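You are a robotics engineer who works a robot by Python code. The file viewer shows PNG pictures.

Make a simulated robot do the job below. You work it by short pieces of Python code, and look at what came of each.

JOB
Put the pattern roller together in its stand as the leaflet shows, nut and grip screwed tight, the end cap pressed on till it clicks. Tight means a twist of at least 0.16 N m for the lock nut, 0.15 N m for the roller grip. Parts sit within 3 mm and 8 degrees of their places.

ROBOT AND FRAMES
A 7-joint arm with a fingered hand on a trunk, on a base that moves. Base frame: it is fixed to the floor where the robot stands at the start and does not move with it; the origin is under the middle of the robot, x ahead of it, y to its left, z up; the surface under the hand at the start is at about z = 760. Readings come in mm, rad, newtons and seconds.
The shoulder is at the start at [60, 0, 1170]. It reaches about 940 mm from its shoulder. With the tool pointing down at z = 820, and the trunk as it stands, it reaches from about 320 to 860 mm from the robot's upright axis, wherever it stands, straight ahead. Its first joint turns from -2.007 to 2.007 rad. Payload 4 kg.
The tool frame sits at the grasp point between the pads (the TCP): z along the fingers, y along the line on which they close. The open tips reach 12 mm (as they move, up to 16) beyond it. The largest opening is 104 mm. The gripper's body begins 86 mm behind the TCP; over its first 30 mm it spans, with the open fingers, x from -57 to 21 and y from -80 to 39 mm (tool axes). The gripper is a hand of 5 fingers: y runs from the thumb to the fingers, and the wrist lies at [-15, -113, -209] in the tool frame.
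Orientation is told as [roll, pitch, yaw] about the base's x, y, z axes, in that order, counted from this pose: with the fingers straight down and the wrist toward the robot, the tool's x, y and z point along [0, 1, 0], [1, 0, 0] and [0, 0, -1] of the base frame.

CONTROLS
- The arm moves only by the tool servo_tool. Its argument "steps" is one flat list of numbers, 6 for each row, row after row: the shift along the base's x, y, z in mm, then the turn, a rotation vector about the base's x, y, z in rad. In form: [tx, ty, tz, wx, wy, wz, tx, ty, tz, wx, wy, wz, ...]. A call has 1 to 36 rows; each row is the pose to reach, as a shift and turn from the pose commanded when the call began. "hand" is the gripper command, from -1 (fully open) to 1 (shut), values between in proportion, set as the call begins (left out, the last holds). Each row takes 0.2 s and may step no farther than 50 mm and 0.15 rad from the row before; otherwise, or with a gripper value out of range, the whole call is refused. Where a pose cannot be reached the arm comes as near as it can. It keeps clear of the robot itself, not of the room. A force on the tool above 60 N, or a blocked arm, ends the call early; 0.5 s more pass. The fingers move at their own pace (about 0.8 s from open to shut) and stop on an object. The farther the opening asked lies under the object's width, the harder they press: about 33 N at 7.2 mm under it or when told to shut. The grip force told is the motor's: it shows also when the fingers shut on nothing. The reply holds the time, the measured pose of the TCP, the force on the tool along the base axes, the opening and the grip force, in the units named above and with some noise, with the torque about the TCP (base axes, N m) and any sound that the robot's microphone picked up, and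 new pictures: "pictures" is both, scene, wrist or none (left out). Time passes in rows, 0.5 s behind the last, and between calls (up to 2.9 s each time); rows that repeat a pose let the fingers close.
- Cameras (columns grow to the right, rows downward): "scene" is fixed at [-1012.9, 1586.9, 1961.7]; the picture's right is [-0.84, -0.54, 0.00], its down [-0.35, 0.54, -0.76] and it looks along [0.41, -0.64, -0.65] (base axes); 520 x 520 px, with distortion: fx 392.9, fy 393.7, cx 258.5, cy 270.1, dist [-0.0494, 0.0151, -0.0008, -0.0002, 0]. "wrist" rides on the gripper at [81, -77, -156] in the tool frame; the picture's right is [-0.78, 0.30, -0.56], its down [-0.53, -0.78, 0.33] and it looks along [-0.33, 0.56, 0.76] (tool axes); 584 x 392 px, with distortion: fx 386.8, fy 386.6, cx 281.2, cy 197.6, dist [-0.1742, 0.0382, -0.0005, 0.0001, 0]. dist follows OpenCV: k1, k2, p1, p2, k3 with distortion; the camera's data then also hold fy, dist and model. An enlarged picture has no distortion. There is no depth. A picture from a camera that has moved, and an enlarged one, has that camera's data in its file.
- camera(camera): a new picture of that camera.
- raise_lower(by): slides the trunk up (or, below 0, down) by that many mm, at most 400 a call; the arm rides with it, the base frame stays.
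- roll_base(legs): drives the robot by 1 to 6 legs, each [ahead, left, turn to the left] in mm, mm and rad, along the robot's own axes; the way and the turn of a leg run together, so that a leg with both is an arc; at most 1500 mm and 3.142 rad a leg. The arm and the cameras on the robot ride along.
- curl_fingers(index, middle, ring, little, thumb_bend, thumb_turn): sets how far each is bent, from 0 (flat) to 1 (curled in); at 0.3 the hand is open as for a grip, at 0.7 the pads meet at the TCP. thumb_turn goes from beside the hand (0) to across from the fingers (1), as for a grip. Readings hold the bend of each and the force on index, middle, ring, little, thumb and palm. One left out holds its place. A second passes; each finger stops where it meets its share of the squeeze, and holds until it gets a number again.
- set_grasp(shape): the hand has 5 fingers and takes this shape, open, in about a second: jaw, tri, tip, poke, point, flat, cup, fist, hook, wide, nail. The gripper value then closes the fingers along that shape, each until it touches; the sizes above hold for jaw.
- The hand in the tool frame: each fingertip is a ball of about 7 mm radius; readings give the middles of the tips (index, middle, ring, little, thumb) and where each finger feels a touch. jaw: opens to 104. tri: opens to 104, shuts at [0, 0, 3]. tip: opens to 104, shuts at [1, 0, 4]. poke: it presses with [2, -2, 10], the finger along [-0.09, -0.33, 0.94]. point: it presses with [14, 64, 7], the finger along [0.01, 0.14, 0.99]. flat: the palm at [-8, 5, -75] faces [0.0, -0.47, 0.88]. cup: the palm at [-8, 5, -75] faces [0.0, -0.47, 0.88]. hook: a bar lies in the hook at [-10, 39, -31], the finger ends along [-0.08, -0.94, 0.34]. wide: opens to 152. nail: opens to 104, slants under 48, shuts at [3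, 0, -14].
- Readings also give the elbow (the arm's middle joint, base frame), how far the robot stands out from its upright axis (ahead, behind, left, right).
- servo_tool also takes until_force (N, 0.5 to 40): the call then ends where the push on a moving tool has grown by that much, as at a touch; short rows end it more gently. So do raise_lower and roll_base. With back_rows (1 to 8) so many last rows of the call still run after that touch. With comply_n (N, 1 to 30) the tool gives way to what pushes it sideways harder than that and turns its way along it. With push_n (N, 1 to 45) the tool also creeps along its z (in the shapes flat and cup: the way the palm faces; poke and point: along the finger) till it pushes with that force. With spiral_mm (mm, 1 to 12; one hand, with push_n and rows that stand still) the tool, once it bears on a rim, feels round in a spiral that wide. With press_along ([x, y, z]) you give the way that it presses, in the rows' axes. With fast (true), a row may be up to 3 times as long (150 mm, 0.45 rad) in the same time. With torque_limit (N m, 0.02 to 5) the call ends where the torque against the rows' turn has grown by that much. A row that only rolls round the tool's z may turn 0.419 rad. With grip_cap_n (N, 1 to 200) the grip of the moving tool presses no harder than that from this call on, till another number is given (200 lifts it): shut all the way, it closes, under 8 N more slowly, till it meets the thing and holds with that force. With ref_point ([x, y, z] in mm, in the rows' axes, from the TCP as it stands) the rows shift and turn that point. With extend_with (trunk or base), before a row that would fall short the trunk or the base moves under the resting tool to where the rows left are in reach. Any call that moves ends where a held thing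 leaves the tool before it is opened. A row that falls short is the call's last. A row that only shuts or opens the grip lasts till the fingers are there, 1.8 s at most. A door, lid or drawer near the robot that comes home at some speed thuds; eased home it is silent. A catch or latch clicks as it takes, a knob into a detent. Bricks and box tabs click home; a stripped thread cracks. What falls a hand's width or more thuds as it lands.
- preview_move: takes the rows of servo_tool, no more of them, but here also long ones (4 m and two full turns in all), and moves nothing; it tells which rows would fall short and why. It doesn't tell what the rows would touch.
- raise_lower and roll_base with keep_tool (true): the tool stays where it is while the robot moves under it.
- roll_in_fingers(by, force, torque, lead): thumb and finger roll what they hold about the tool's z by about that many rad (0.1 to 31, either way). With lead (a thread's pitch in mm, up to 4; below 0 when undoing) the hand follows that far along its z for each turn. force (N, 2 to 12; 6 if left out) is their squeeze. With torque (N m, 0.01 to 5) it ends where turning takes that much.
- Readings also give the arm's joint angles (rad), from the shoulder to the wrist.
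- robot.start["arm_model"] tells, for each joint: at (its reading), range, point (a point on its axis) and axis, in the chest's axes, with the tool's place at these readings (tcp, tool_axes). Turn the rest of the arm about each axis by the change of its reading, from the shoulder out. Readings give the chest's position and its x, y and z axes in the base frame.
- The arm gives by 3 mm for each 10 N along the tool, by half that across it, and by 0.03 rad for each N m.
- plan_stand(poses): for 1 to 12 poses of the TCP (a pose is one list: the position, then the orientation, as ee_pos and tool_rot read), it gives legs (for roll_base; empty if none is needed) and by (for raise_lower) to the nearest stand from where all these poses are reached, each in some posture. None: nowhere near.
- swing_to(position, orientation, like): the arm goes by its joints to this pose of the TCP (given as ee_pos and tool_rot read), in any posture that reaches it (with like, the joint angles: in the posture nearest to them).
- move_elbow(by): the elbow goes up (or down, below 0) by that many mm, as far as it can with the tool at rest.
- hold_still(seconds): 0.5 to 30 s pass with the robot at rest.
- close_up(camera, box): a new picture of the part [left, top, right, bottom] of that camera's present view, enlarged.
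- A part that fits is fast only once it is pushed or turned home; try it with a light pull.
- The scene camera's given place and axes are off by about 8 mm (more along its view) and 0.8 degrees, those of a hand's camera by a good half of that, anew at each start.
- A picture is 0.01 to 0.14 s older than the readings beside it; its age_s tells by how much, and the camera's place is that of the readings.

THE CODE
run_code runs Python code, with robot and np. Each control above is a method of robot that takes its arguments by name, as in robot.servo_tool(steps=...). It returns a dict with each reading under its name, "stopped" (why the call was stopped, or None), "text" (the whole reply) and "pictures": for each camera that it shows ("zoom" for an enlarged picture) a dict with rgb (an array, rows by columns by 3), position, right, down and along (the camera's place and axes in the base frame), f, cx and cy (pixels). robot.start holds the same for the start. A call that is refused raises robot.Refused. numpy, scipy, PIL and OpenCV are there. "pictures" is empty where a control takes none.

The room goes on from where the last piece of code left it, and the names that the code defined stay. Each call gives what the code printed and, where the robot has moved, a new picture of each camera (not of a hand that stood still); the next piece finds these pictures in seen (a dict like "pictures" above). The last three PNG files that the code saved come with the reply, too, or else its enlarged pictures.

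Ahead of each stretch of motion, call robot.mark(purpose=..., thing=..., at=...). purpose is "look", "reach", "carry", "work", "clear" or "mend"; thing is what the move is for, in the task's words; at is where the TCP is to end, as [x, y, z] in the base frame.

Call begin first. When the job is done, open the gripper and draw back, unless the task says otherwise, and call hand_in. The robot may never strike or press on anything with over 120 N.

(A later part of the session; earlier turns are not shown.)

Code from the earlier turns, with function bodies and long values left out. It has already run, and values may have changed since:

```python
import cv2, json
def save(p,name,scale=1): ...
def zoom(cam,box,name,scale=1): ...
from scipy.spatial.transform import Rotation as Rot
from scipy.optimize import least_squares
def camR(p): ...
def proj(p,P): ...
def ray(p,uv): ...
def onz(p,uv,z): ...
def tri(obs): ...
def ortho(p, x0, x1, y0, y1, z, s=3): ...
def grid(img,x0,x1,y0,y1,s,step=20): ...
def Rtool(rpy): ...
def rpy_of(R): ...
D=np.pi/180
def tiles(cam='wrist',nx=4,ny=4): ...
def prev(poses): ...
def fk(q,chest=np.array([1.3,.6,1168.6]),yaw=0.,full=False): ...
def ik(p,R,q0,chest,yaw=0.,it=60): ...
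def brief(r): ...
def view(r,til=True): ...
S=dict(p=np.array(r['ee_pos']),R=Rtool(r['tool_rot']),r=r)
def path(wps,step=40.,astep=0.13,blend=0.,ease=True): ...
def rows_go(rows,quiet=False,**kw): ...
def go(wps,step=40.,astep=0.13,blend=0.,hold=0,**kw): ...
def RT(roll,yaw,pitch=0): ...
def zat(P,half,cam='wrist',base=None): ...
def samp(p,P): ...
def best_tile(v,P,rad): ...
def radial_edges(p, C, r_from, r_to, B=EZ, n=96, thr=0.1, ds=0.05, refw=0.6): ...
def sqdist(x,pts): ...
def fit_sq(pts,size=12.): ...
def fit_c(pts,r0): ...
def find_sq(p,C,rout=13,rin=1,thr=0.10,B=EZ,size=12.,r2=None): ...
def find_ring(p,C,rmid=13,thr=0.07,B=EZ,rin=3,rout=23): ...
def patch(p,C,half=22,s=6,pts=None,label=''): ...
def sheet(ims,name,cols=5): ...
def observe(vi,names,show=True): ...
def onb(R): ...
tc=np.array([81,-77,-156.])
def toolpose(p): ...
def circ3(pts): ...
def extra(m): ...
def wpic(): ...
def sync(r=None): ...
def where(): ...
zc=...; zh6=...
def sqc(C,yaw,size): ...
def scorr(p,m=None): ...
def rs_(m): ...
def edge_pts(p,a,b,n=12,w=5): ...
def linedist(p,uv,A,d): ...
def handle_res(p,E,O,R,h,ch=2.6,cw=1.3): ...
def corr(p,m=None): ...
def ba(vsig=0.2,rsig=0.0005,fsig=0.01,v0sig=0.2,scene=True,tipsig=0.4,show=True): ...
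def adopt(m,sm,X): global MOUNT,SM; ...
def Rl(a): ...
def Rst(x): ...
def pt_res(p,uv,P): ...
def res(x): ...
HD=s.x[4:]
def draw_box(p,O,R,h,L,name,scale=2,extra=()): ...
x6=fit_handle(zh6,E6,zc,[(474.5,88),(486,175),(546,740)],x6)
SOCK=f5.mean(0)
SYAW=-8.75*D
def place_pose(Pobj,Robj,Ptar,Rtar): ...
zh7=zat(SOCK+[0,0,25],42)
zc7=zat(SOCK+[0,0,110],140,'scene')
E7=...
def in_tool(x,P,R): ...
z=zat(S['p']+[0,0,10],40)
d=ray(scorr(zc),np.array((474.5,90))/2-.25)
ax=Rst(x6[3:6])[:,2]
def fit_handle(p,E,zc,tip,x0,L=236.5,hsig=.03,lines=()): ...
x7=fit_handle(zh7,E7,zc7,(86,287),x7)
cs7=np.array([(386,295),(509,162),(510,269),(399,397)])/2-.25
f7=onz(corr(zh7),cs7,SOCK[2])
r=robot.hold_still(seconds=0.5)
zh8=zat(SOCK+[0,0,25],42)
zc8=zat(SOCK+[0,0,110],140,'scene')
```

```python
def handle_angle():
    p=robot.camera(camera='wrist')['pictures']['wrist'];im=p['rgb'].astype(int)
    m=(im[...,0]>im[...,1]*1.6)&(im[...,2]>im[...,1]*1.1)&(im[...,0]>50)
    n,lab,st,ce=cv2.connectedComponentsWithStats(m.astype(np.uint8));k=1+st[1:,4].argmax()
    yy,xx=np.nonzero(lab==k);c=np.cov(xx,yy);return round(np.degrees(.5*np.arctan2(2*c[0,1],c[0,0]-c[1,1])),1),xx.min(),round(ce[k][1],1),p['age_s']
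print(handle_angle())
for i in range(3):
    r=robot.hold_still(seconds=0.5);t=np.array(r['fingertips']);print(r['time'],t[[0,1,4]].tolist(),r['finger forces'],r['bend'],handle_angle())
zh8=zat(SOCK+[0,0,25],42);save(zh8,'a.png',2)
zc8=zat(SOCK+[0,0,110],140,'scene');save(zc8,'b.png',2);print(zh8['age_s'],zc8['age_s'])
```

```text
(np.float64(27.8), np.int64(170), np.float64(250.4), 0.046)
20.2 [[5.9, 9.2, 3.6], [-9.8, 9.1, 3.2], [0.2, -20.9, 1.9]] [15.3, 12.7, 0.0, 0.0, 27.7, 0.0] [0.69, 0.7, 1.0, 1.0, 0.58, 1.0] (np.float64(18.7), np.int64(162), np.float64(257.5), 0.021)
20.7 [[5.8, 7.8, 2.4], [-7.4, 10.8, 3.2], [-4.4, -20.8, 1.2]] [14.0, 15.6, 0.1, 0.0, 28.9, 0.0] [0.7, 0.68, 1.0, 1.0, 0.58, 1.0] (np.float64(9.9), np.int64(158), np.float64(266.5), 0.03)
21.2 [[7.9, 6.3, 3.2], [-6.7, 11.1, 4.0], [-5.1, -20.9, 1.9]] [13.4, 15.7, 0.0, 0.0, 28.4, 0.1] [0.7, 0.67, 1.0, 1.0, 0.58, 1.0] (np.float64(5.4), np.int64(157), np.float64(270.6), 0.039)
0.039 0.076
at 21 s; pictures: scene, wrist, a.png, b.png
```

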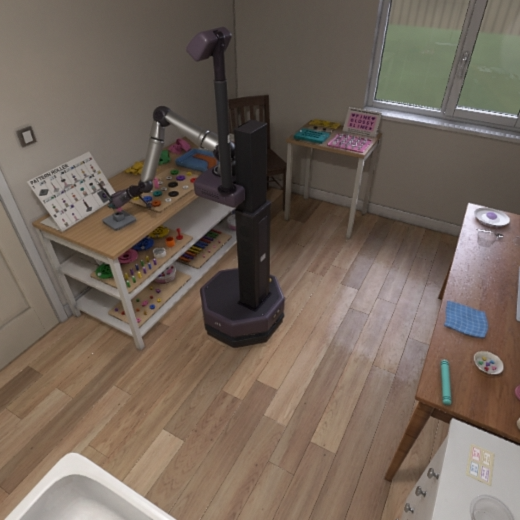

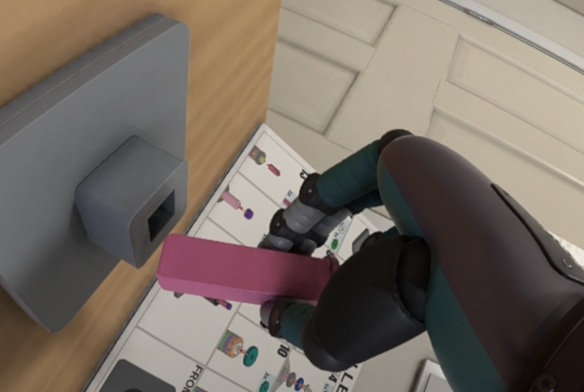

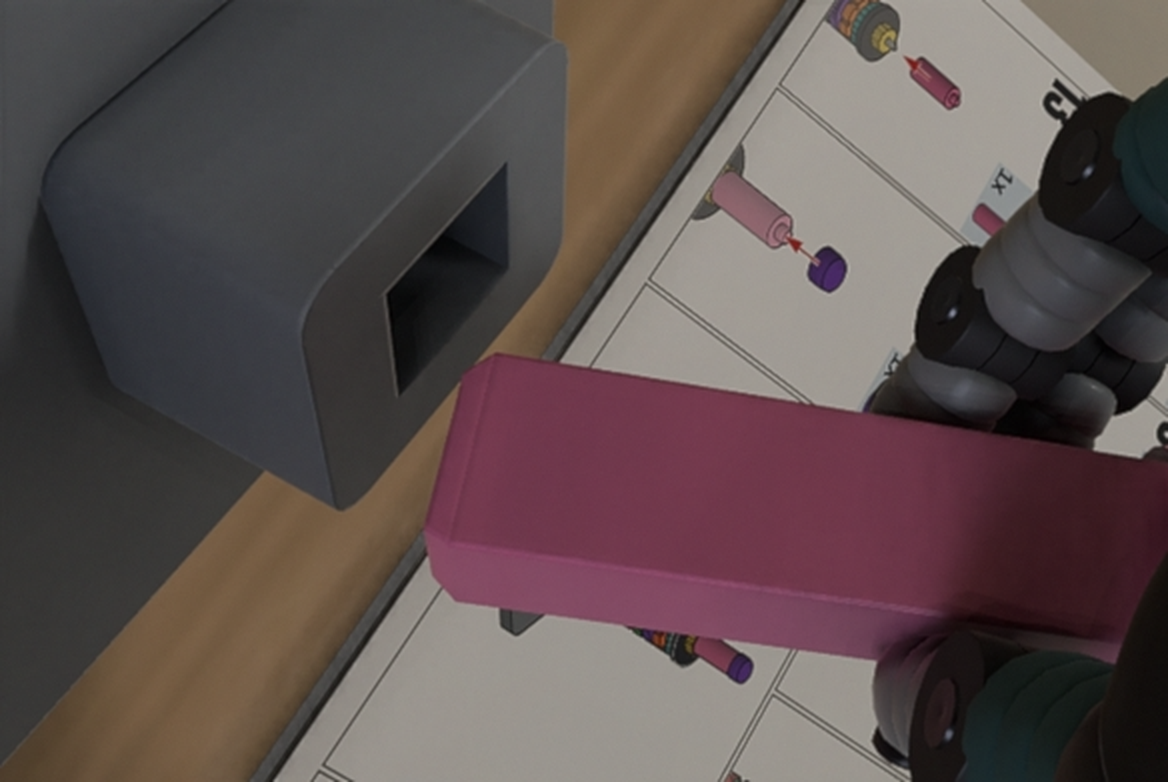

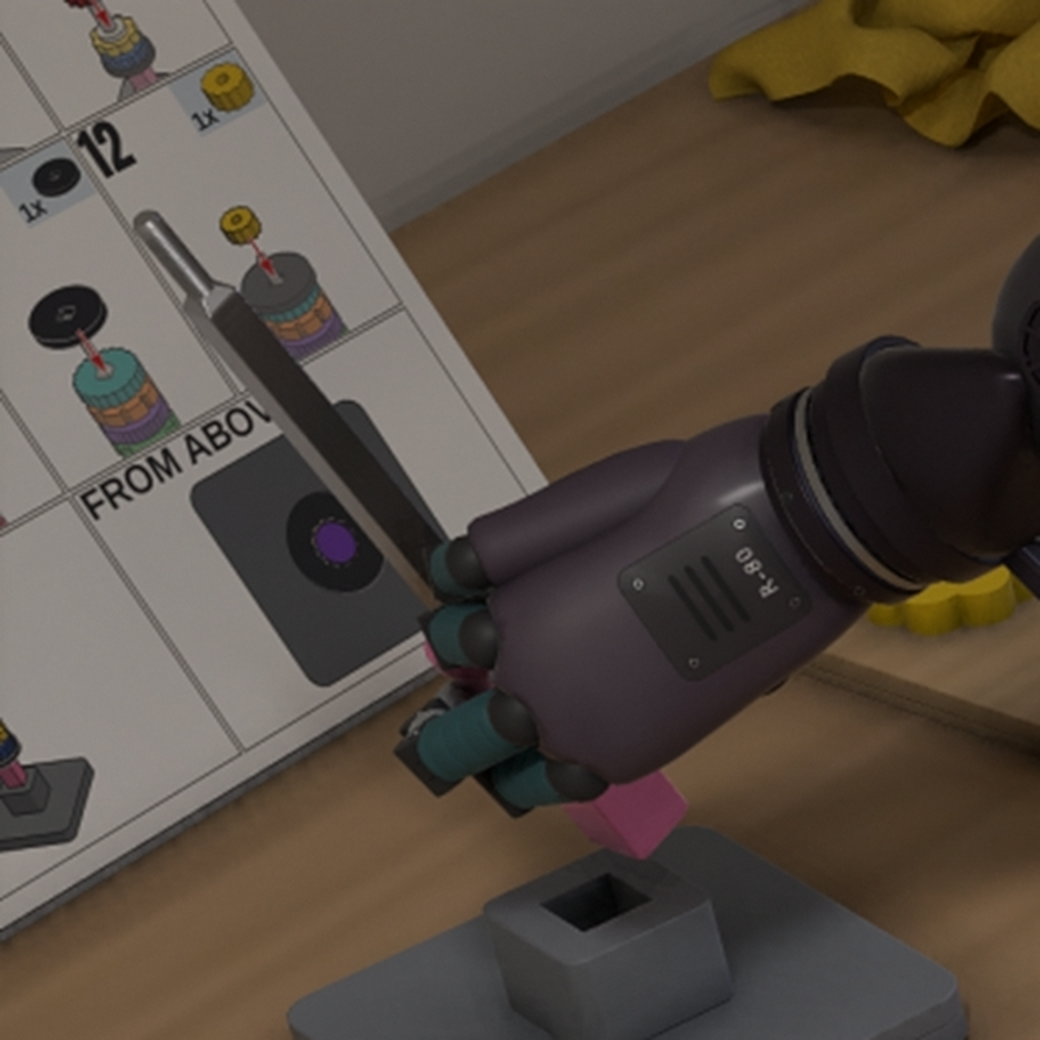

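```python
r=robot.curl_fingers(index=0.75,middle=0.75,thumb_bend=0.65);t=np.array(r['fingertips']);print(r['stopped'],r['time'],t[[0,1,4]].tolist(),r['finger forces'],r['bend'],r['grip_force'],handle_angle())
for i in range(2):
    r=robot.hold_still(seconds=0.5);t=np.array(r['fingertips']);print(r['time'],t[[0,1,4]].tolist(),r['finger forces'],r['bend'],handle_angle())
zh8=zat(SOCK+[0,0,25],42);save(zh8,'a.png',2)
zc8=zat(SOCK+[0,0,110],140,'scene');save(zc8,'b.png',2);print(zh8['age_s'],zc8['age_s'])
```

```text
None 22.1 [[5.1, 5.9, 1.7], [-9.5, 12.5, 5.5], [-5.8, -23.8, 5.1]] [7.8, 1.2, 0.0, 0.0, 8.5, 0.0] [0.71, 0.66, 1.0, 1.0, 0.69, 1.0] 9.7 (np.float64(8.7), np.int64(158), np.float64(271.7), 0.046)
22.6 [[5.1, 5.9, 1.7], [-9.5, 12.5, 5.5], [-5.8, -23.8, 5.1]] [8.0, 1.3, 0.2, 0.1, 8.6, 0.0] [0.71, 0.66, 1.0, 1.0, 0.69, 1.0] (np.float64(8.6), np.int64(158), np.float64(271.3), 0.021)
23.1 [[5.1, 5.9, 1.7], [-9.5, 12.5, 5.5], [-5.8, -23.8, 5.1]] [8.0, 1.3, 0.1, 0.0, 8.5, 0.0] [0.71, 0.66, 1.0, 1.0, 0.69, 1.0] (np.float64(8.8), np.int64(158), np.float64(271.8), 0.03)
0.03 0.068
at 23 s; pictures: scene, wrist, a.png, b.png
```

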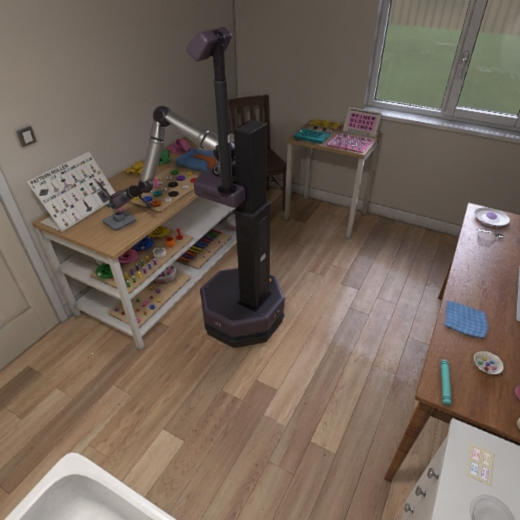

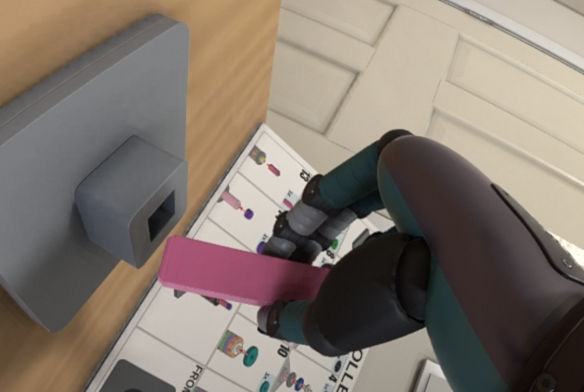

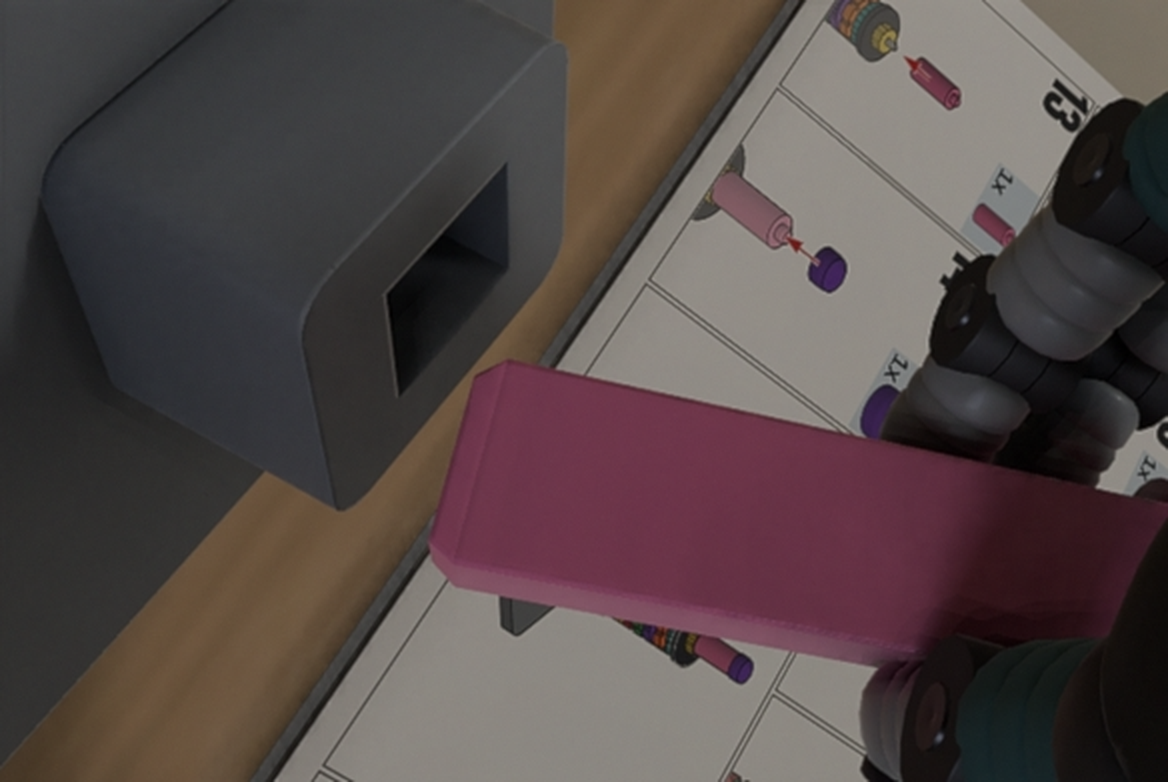

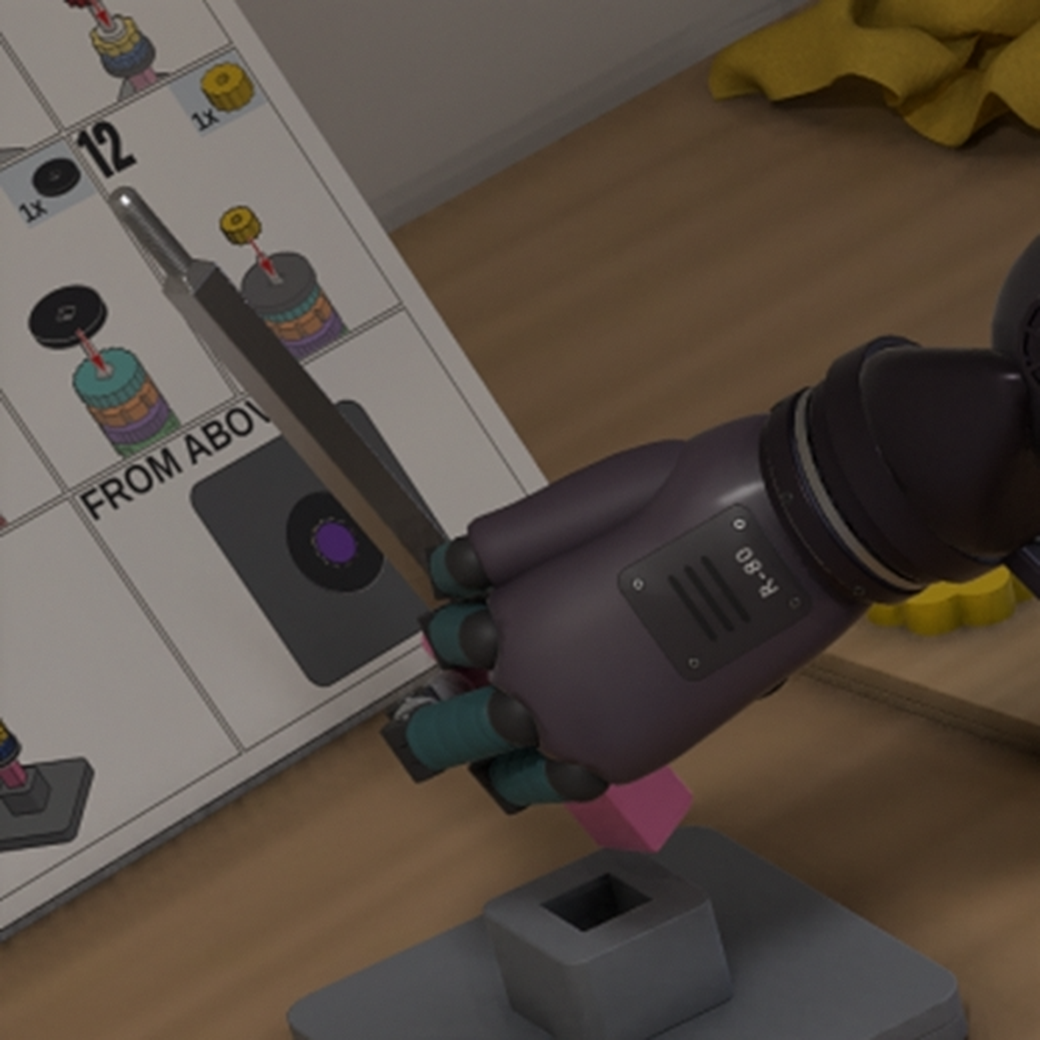

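```python
E8=dict(far=edge_pts(zh8,(509,360),(850,435)),mid=edge_pts(zh8,(455,562),(900,645),w=4),near=edge_pts(zh8,(455,586),(860,662)),pts=[((509,360),(1,1,0)),((475,377),(1,1,1)),((429,544),(1,-1,1)),((455,586),(-1,-1,0))])
x8=fit_handle(zh8,E8,zc8,None,x7)
x8=fit_handle(zh8,E8,zc8,(123,199),x8,L=235)
draw_box(corr(zh8),x8[:3],Rst(x8[3:6]),HD[0],80,'a.png');draw_box(scorr(zc8),x8[:3],Rst(x8[3:6]),HD[0],80,'b.png')
o,Rr=in_tool(x8,*toolpose(zh8));print(np.round(o,1),np.round(Rr.T,3))
sync()
P1,R1=place_pose(x8[:3],Rst(x8[3:6]),SOCK+[0,0,7],Rst([0,0,SYAW]));print(P1,rpy_of(R1)/D,P1+R1@tc)
rows=path([(P1,R1)]);print(robot.preview_move(steps=[float(x) for x in rows.ravel()])['text'])
```

```text
end [634.72 431.22 825.38] tilt x,y, yaw [-19.9    9.96   5.13] h 10.62 sd [0.71 0.18 0.22] [0.15 0.47 0.28] res 1.022459686096753 [-1.  -1.8 -0.1]
end [634.81 431.23 825.34] tilt x,y, yaw [-19.98  10.2    5.  ] h 10.63 sd [0.69 0.18 0.2 ] [0.09 0.24 0.2 ] res 0.984802943132996 [-0.1  0.1 -0.3]
[ 53.2 -20.   15.7] [[ 0.26  -0.163 -0.952]
 [ 0.246  0.964 -0.098]
 [-0.934  0.209 -0.29 ]]
[647.18523383 459.66656602 875.18576873] [-72.72878379 -12.073212    71.6800329 ] [461.31244633 448.73028265 828.73466998]
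every row is in reach
fingertips at the last pose, as now bent (base frame): [[649.0, 467.0, 870.0], [657.0, 468.0, 885.0], [590.0, 466.0, 917.0], [589.0, 462.0, 929.0], [646.0, 436.0, 874.0]]
at 23 s; pictures: scene, wrist, a.png, b.png
```

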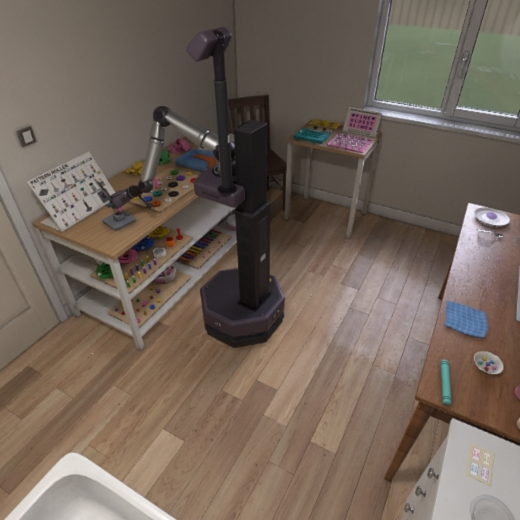

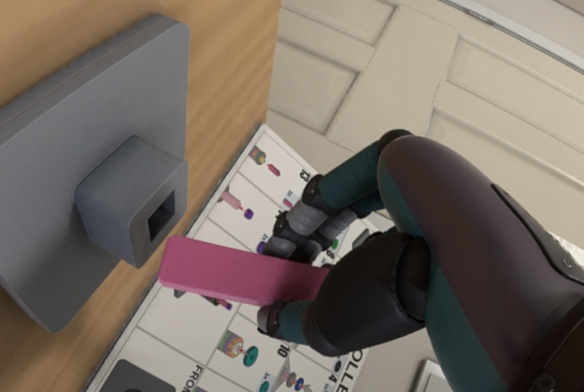

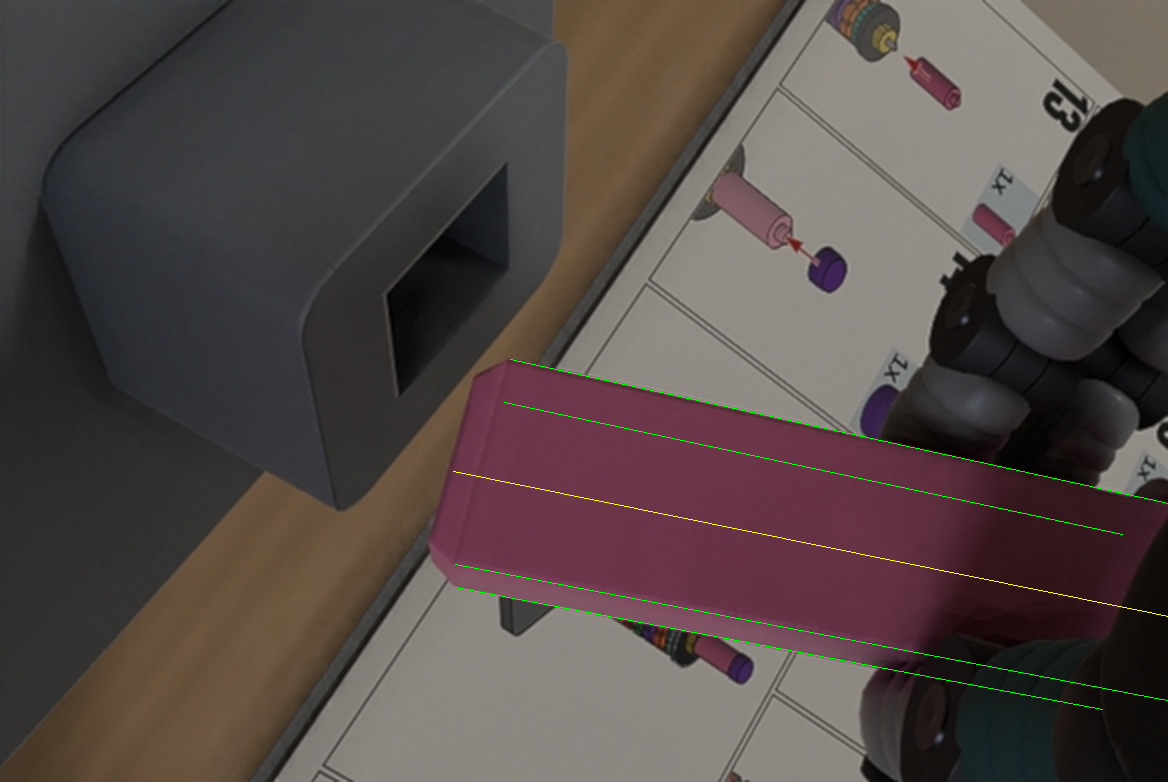

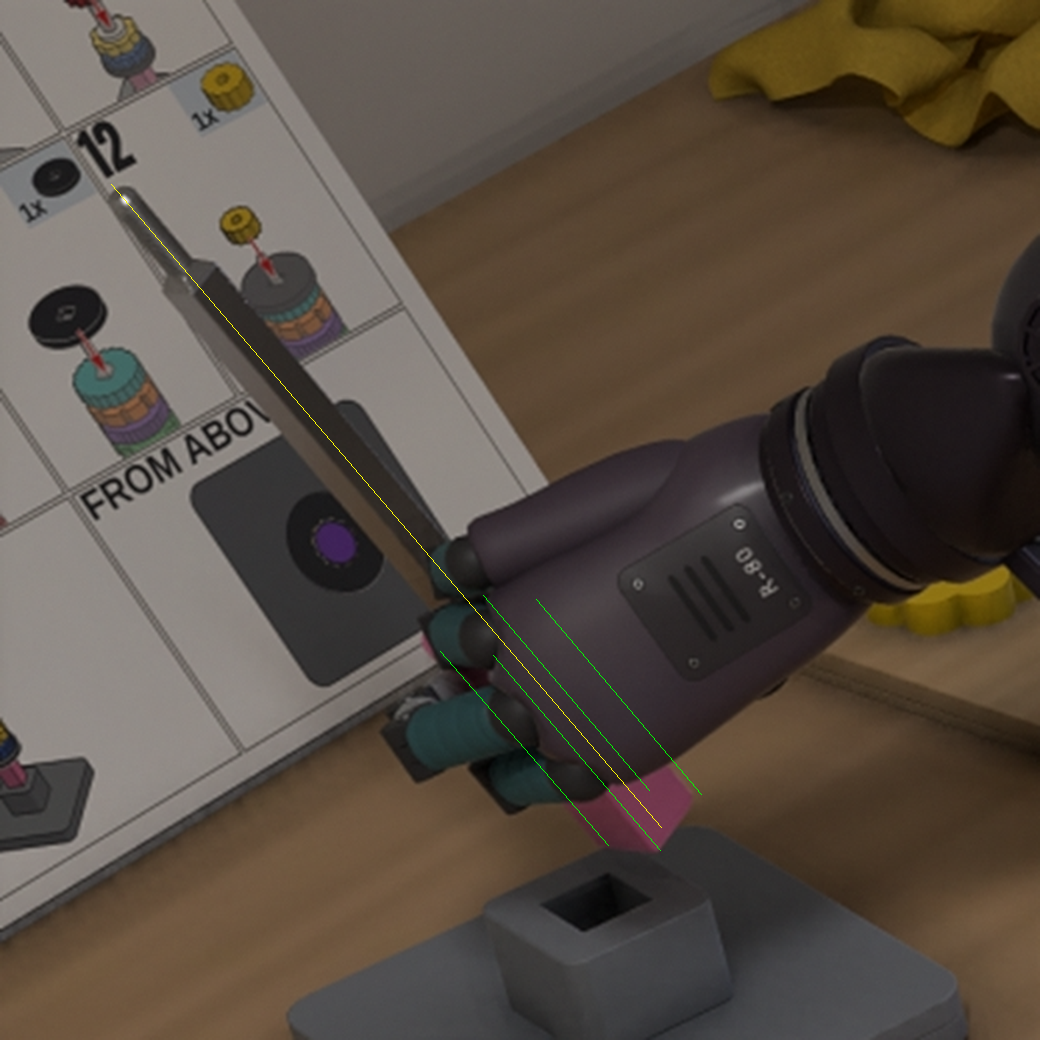

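```python
def part_R(Ra,Rb,f): return Rot.from_rotvec(f*Rot.from_matrix(Rb@Ra.T).as_rotvec()).as_matrix()@Ra
Rm=part_R(S['R'],R1,.7)
robot.mark(purpose='mend',thing='roller axle',at=list(P1))
r=go([(P1+[0,0,2],Rm)],astep=.04,blend=2,hold=1);where();print(r['fingertips'],handle_angle())
zh9=zat(SOCK+[0,0,25],42);save(zh9,'a.png',2)
zc9=zat(SOCK+[0,0,110],140,'scene');save(zc9,'b.png',2)
```

```text
{'stopped': None, 'time': 25.7, 'ee_pos': [647.5, 461.5, 876.6], 'tool_rot': [-1.23, -0.096, 1.324], 'force': [-0.4, 0.1, -2.3], 'moment': [0.04, 0.0, 0.01], 'finger_gap': 16.9, 'grip_force': 8.7, 'finger forces': [7.9, 1.2, 0.0, 0.0, 8.7, 0.1], 'joint angles': [-0.232, 1.342, 0.553, 1.71, 0.045, -1.229, -1.84]}
  >> ['touch: [[4.8, 1.6, 2.7], [-12.5, 5.5, 4.9], -, -, [-5.0, -17.4, 4.1]]', "joints allow a turn about the tool's z of: [1.571, -1.047]"]
tool [647.25 460.75 874.65] [-70.62  -5.53  75.78]
[[5.1, 5.9, 1.7], [-9.5, 12.5, 5.5], [-24.8, -3.8, -66.7], [-37.1, -5.8, -70.3], [-5.8, -23.8, 5.1]] (np.float64(8.3), np.int64(159), np.float64(272.2), 0.036)
at 26 s; pictures: scene, wrist, a.png, b.png
```

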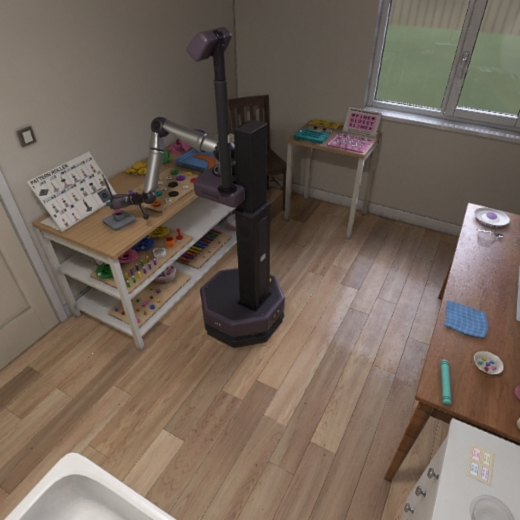

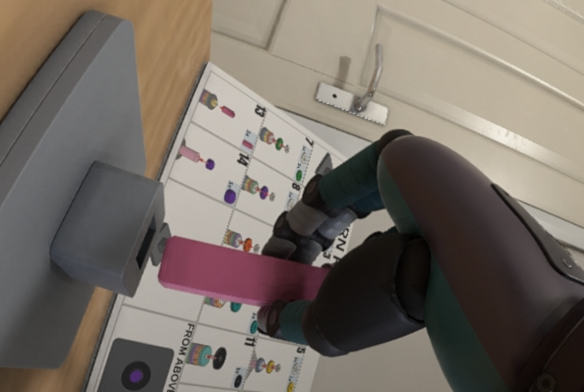

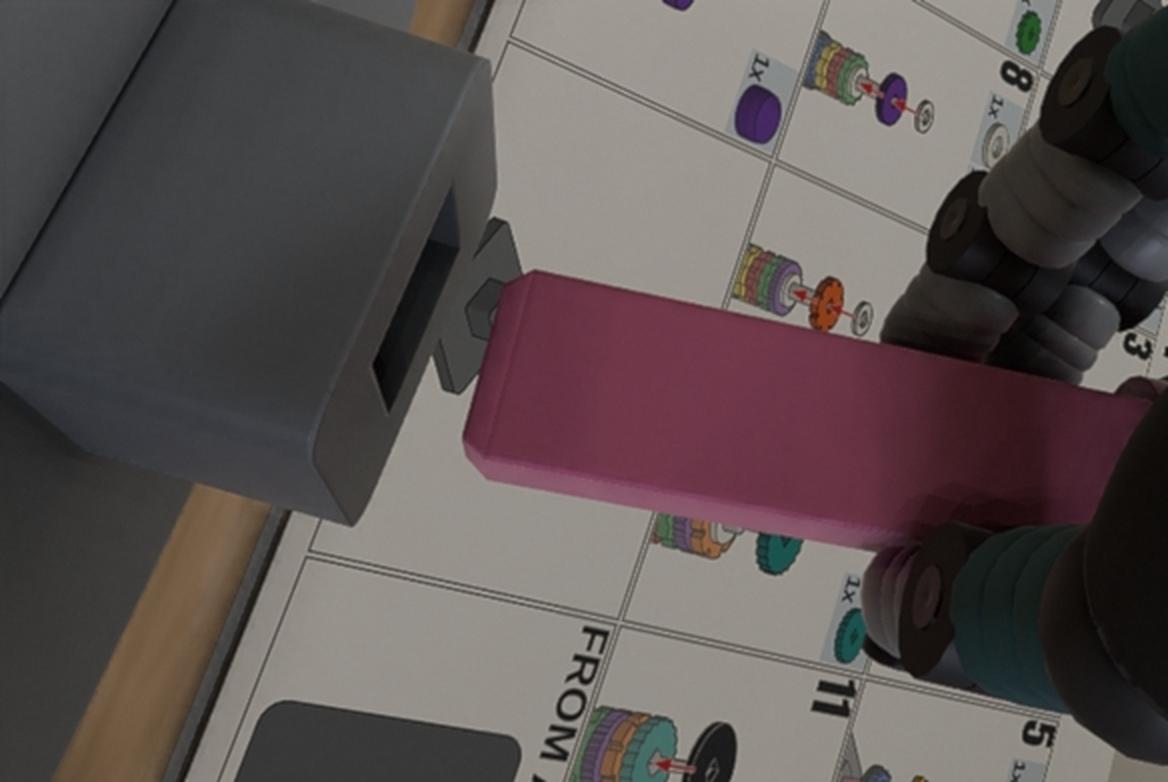

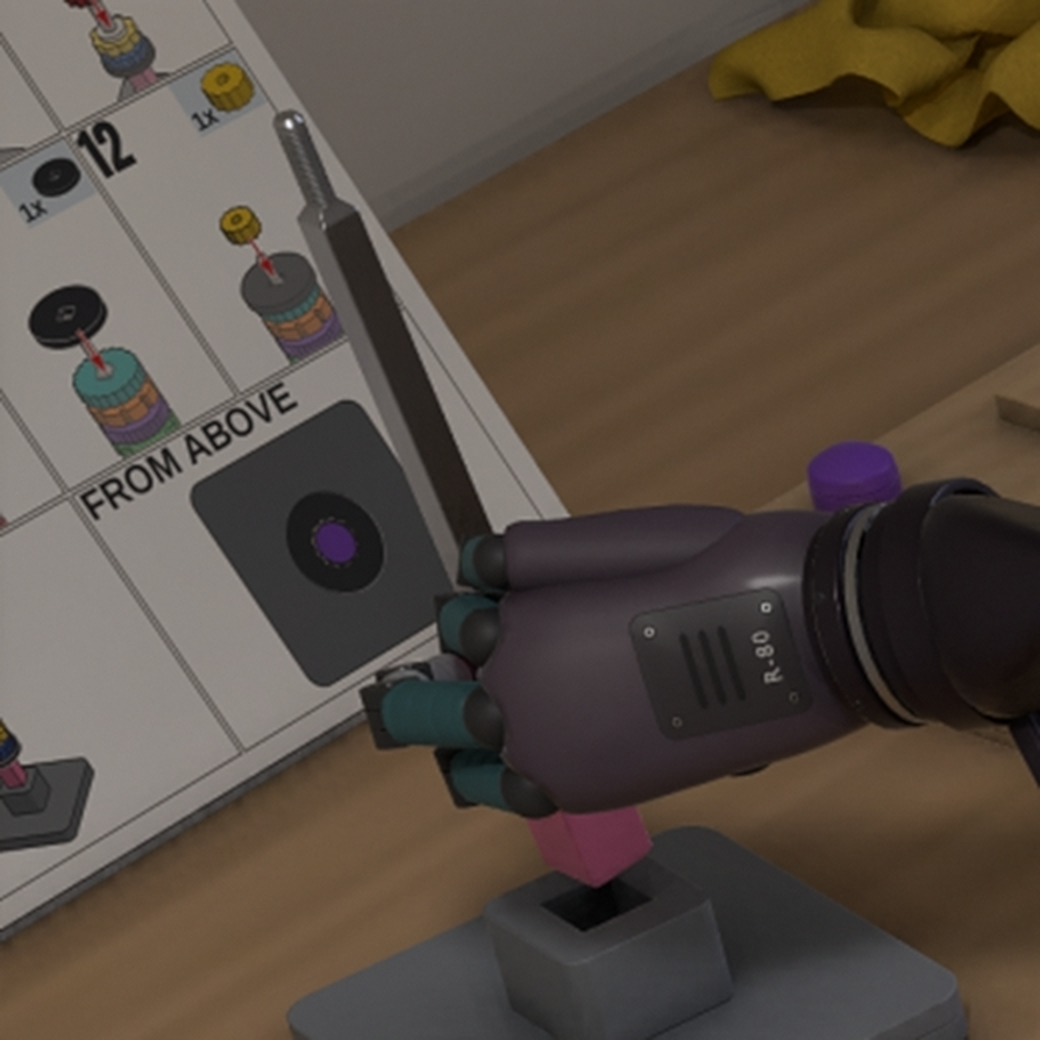

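```python
def auto_E(p,x):
    q=corr(p);O=x[:3];R=Rst(x[3:6]);h=x[6];P=lambda sx,sy,z:proj(q,O+R@np.array([sx*h,sy*h,z]))*2+.5
    return dict(far=edge_pts(p,P(1,1,4),P(1,1,42),w=4),mid=edge_pts(p,P(1,-1,4),P(1,-1,42),w=3),near=edge_pts(p,P(-1,-1,4),P(-1,-1,42),w=3))
E9=dict(far=edge_pts(zh9,(535,270),(860,338)),mid=edge_pts(zh9,(487,456),(880,528),w=4),near=edge_pts(zh9,(488,479),(860,547)),pts=[((535,270),(1,1,0)),((504,284),(1,1,1)),((463,439),(1,-1,1)),((488,479),(-1,-1,0))])
x9=fit_handle(zh9,E9,zc9,(289,124),np.r_[641,446,817,-.1,.05,-.08],L=235)
o,Rr=in_tool(x9,*toolpose(zh9));print(np.round(o,1),np.round(Rr.T,3))
sync()
P1,R1=place_pose(x9[:3],Rst(x9[3:6]),SOCK+[0,0,4],Rst([0,0,SYAW]));print(P1,rpy_of(R1)/D,P1+R1@tc)
robot.mark(purpose='carry',thing='roller axle',at=list(P1))
r=go([(P1,R1)],astep=.04,blend=1,hold=1);where();print(r['fingertips'],handle_angle())
zh10=zat(SOCK+[0,0,20],36);save(zh10,'a.png',2)
zc10=zat(SOCK+[0,0,110],140,'scene');save(zc10,'b.png',2)
zd10=zat(SOCK+[0,0,10],45,'scene');save(zd10,'c.png',2)
```

```text
end [641.92 447.09 817.58] tilt x,y, yaw [-5.93  2.98 -4.63] h 10.63 sd [0.78 0.08 0.09] [0.08 0.25 0.23] res 0.7286634138446715 [ 1.   1.7 -0.2]
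[ 52.9 -20.   16.7] [[ 0.271 -0.162 -0.949]
 [ 0.246  0.965 -0.094]
 [-0.931  0.208 -0.301]]
[646.8284028  459.84933508 872.179741  ] [-72.07266238 -12.01141537  71.72801208] [460.49307496 448.42580821 827.74272227]
{'stopped': None, 'time': 27.2, 'ee_pos': [647.2, 459.5, 874.5], 'tool_rot': [-1.255, -0.212, 1.252], 'force': [0.0, -0.3, -2.0], 'moment': [0.02, -0.01, 0.01], 'finger_gap': 16.9, 'grip_force': 9.1, 'finger forces': [7.9, 0.9, 0.0, 0.0, 8.8, 0.1], 'joint angles': [-0.236, 1.422, 0.578, 1.669, 0.021, -1.368, -1.787]}
  >> ['touch: [[5.0, 1.6, 2.7], [-11.7, 6.6, 5.0], -, -, [-3.8, -18.7, 4.3]]', "joints allow a turn about the tool's z of: [1.222, -1.222]"]
tool [647.94 458.21 872.93] [-71.89 -12.05  71.77]
[[5.1, 5.9, 1.7], [-9.5, 12.5, 5.5], [-24.8, -3.8, -66.7], [-37.1, -5.8, -70.3], [-5.8, -23.8, 5.1]] (np.float64(8.7), np.int64(159), np.float64(271.9), 0.032)
at 27 s; pictures: scene, wrist, a.png, b.png, c.png
```

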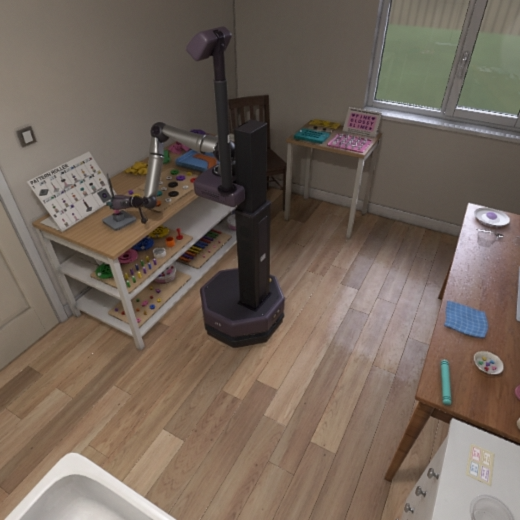

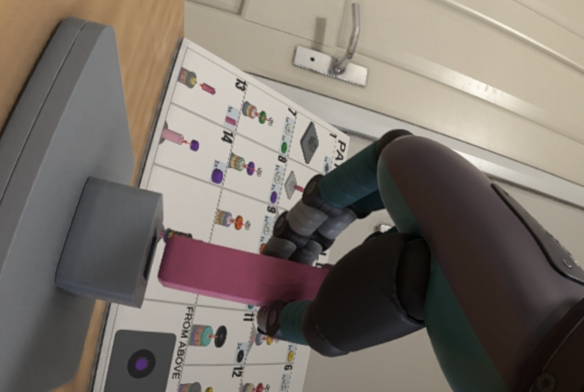

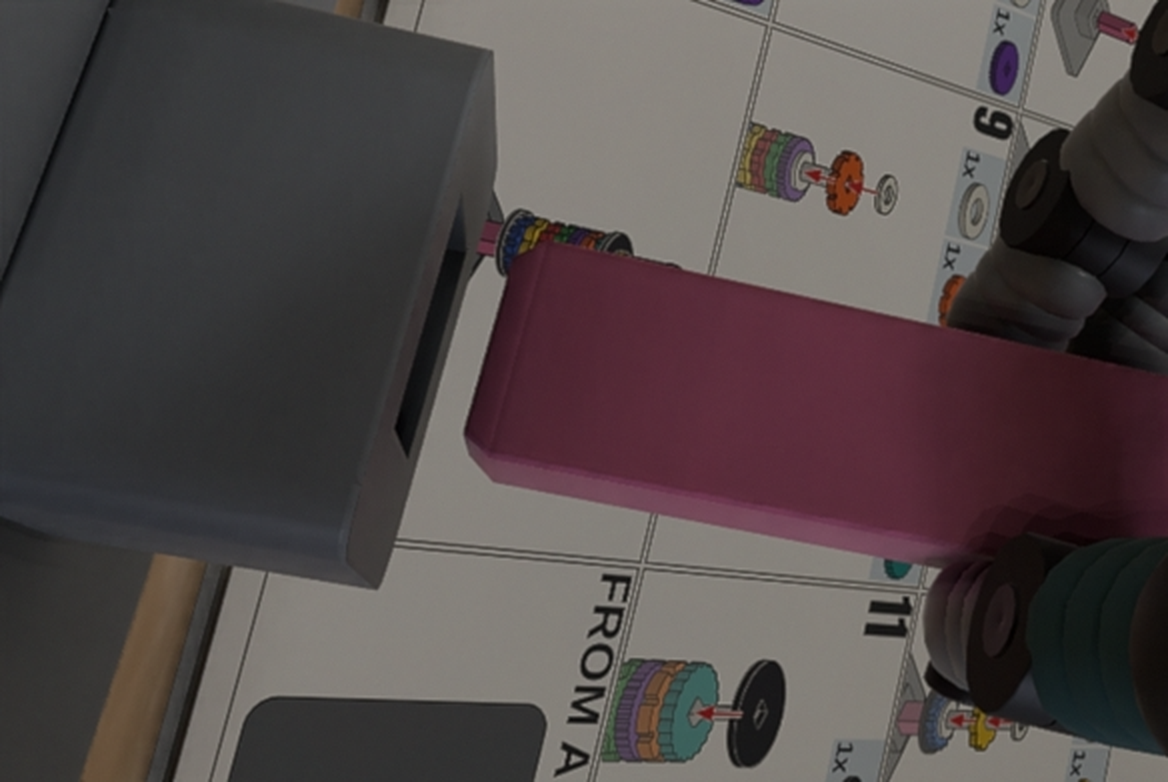

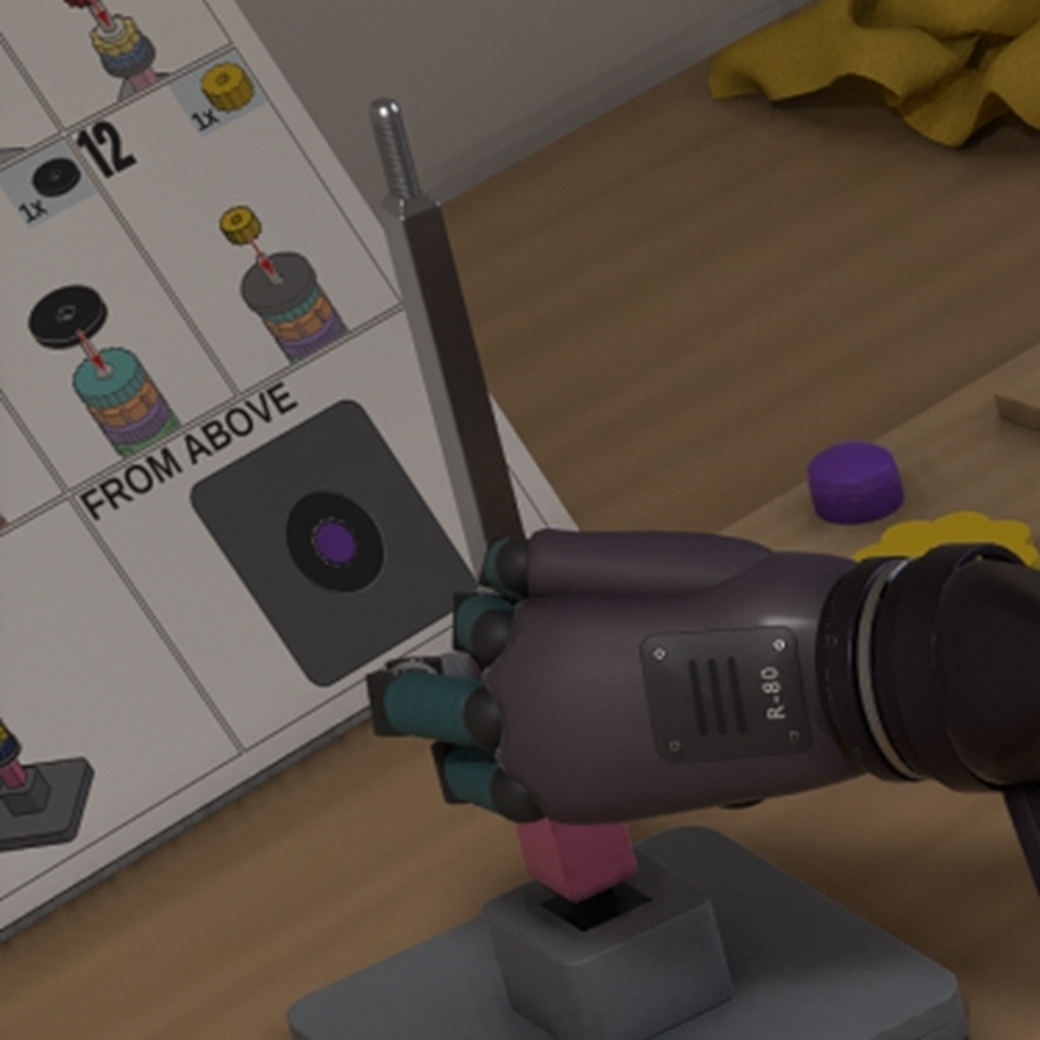

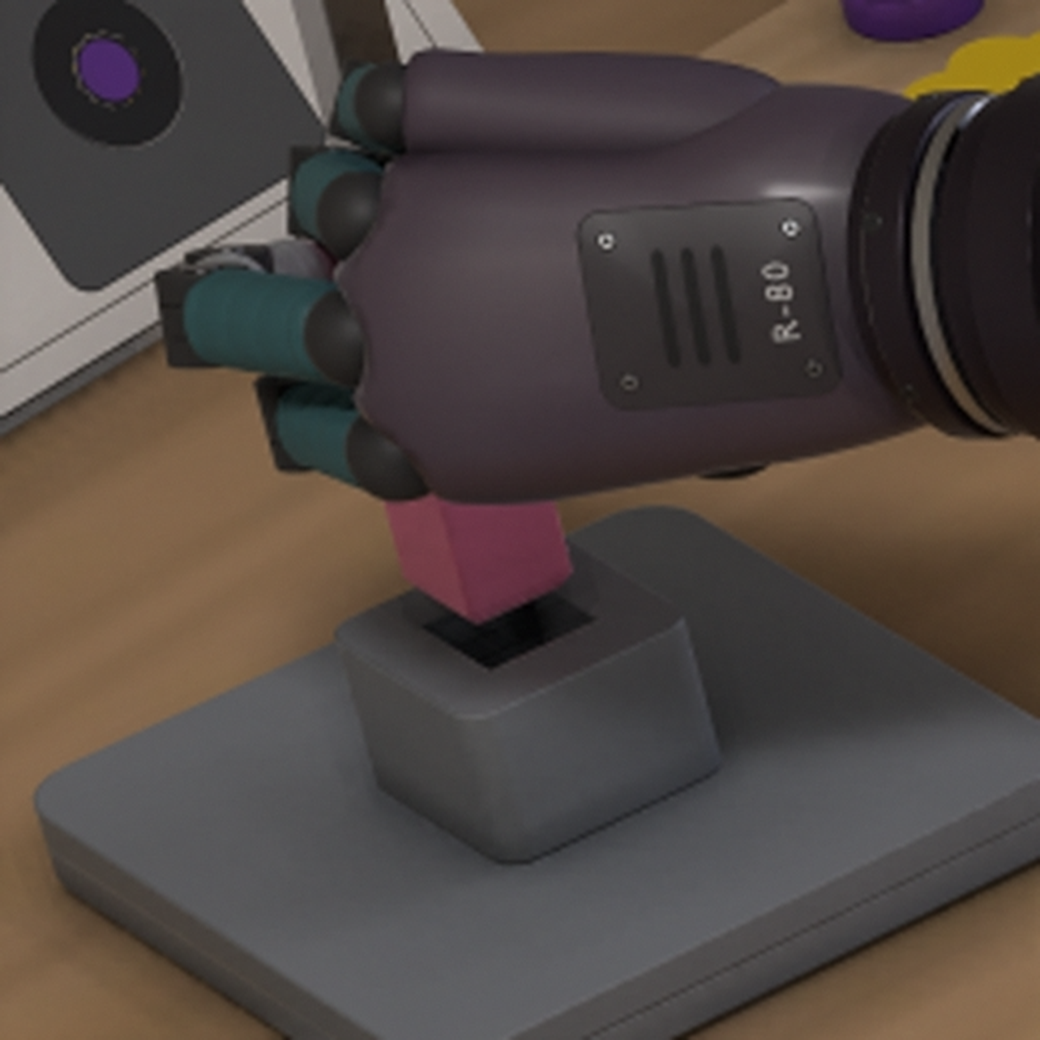

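```python
E10=dict(far=edge_pts(zh10,(640,258),(930,322)),mid=edge_pts(zh10,(490,454),(930,545),w=4),near=edge_pts(zh10,(493,482),(920,566)),pts=[((545,238),(1,1,0)),((512,256),(1,1,1)),((464,436),(1,-1,1)),((493,482),(-1,-1,0))])
x10=fit_handle(zh10,E10,zc10,(385,112),np.r_[644,452,814,0,0,SYAW],L=235)
cw=np.array([(394,429),(462,196),(466,250),(408,458)]);q=corr(zh10);sq=scorr(zd10)
def rsock(x):
    C=sqc(x[:3],SYAW,22.3)
    return np.r_[np.concatenate([pt_res(q,cw[k],C[[2,1,0,3][k]]) for k in range(4)])/.15,pt_res(sq,(424,628),C[0])/.3,pt_res(sq,(492,668),C[1])/.3,pt_res(sq,(596,620),C[2])/.3]
s=least_squares(rsock,SOCK);print('socket',s.x,np.abs(s.fun).mean(),SOCK);SK=s.x
R_=Rst(x10[3:6]);h=x10[6]
for sx,sy in ((-1,1),(1,-1),(1,1)): print(proj(sq,x10[:3]+R_@np.array([sx*h,sy*h,3]))*2+.5)
print(proj(sq,sqc(SK,SYAW,22.3))*2+.5)
```

```text
end [647.01 451.17 814.25] tilt x,y, yaw [ 0.41 -0.8  -9.42] h 10.63 sd [0.84 0.04 0.07] [0.07 0.25 0.25] res 0.697202113208646 [-0.3 -0.2 -0.3]
socket [643.54957979 452.50715037 808.62001802] 0.8718218240930411 [643.93048255 452.36458259 809.80488248]
[407.35045631 579.30536595]
[574.39699652 576.26347275]
[472.30009783 621.90093383]
[[421.97338754 630.21659432]
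 [490.97849704 673.21926286]
 [596.73607514 623.64887649]
 [527.58313865 581.1607574 ]]
at 27 s; pictures: none, as the robot has not moved
```

```python
print(toolpose(zh7)[0],toolpose(zh8)[0])
dxy=np.array([SK[0]-x10[0]-.1,SK[1]-x10[1],0])
sync();Pa=S['p']+dxy
robot.mark(purpose='work',thing='roller axle',at=list(Pa+[0,0,-36]))
r=go([(Pa+[0,0,-2],None,2.5),(Pa+[0,0,-16],None,2.5)],until_force=4);where();print(r['fingertips'],handle_angle())
z=zat(SOCK+[0,0,20],36);save(z,'a.png',2)
z=zat(SOCK+[-40,0,10],130,'scene');save(z,'b.png',2)
```

```text
[645.43505263 458.6121749  876.41690959] [645.45192069 458.56980013 876.44170947]
{'stopped': None, 'time': 29.4, 'ee_pos': [643.0, 460.1, 859.2], 'tool_rot': [-1.255, -0.212, 1.252], 'force': [0.8, -0.3, -1.9], 'moment': [0.03, -0.02, 0.03], 'finger_gap': 16.9, 'grip_force': 9.8, 'finger forces': [8.0, 1.7, 0.0, 0.1, 9.9, 0.0], 'joint angles': [-0.253, 1.459, 0.564, 1.644, 0.01, -1.384, -1.775]}
  >> ['touch: [[4.2, 1.2, 1.7], [-14.5, 5.8, 5.7], -, -, [-3.9, -19.5, 3.5]]', "joints allow a turn about the tool's z of: [1.222, -1.222]"]
tool [644.85 460.79 858.44] [-71.99 -12.12  71.79]
[[6.0, 5.5, 1.3], [-13.0, 12.2, 5.1], [-24.8, -3.8, -66.7], [-37.1, -5.8, -70.3], [-6.9, -24.1, 4.3]] (np.float64(8.1), np.int64(179), np.float64(274.5), 0.043)
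at 29 s; pictures: scene, wrist, a.png, b.png
```

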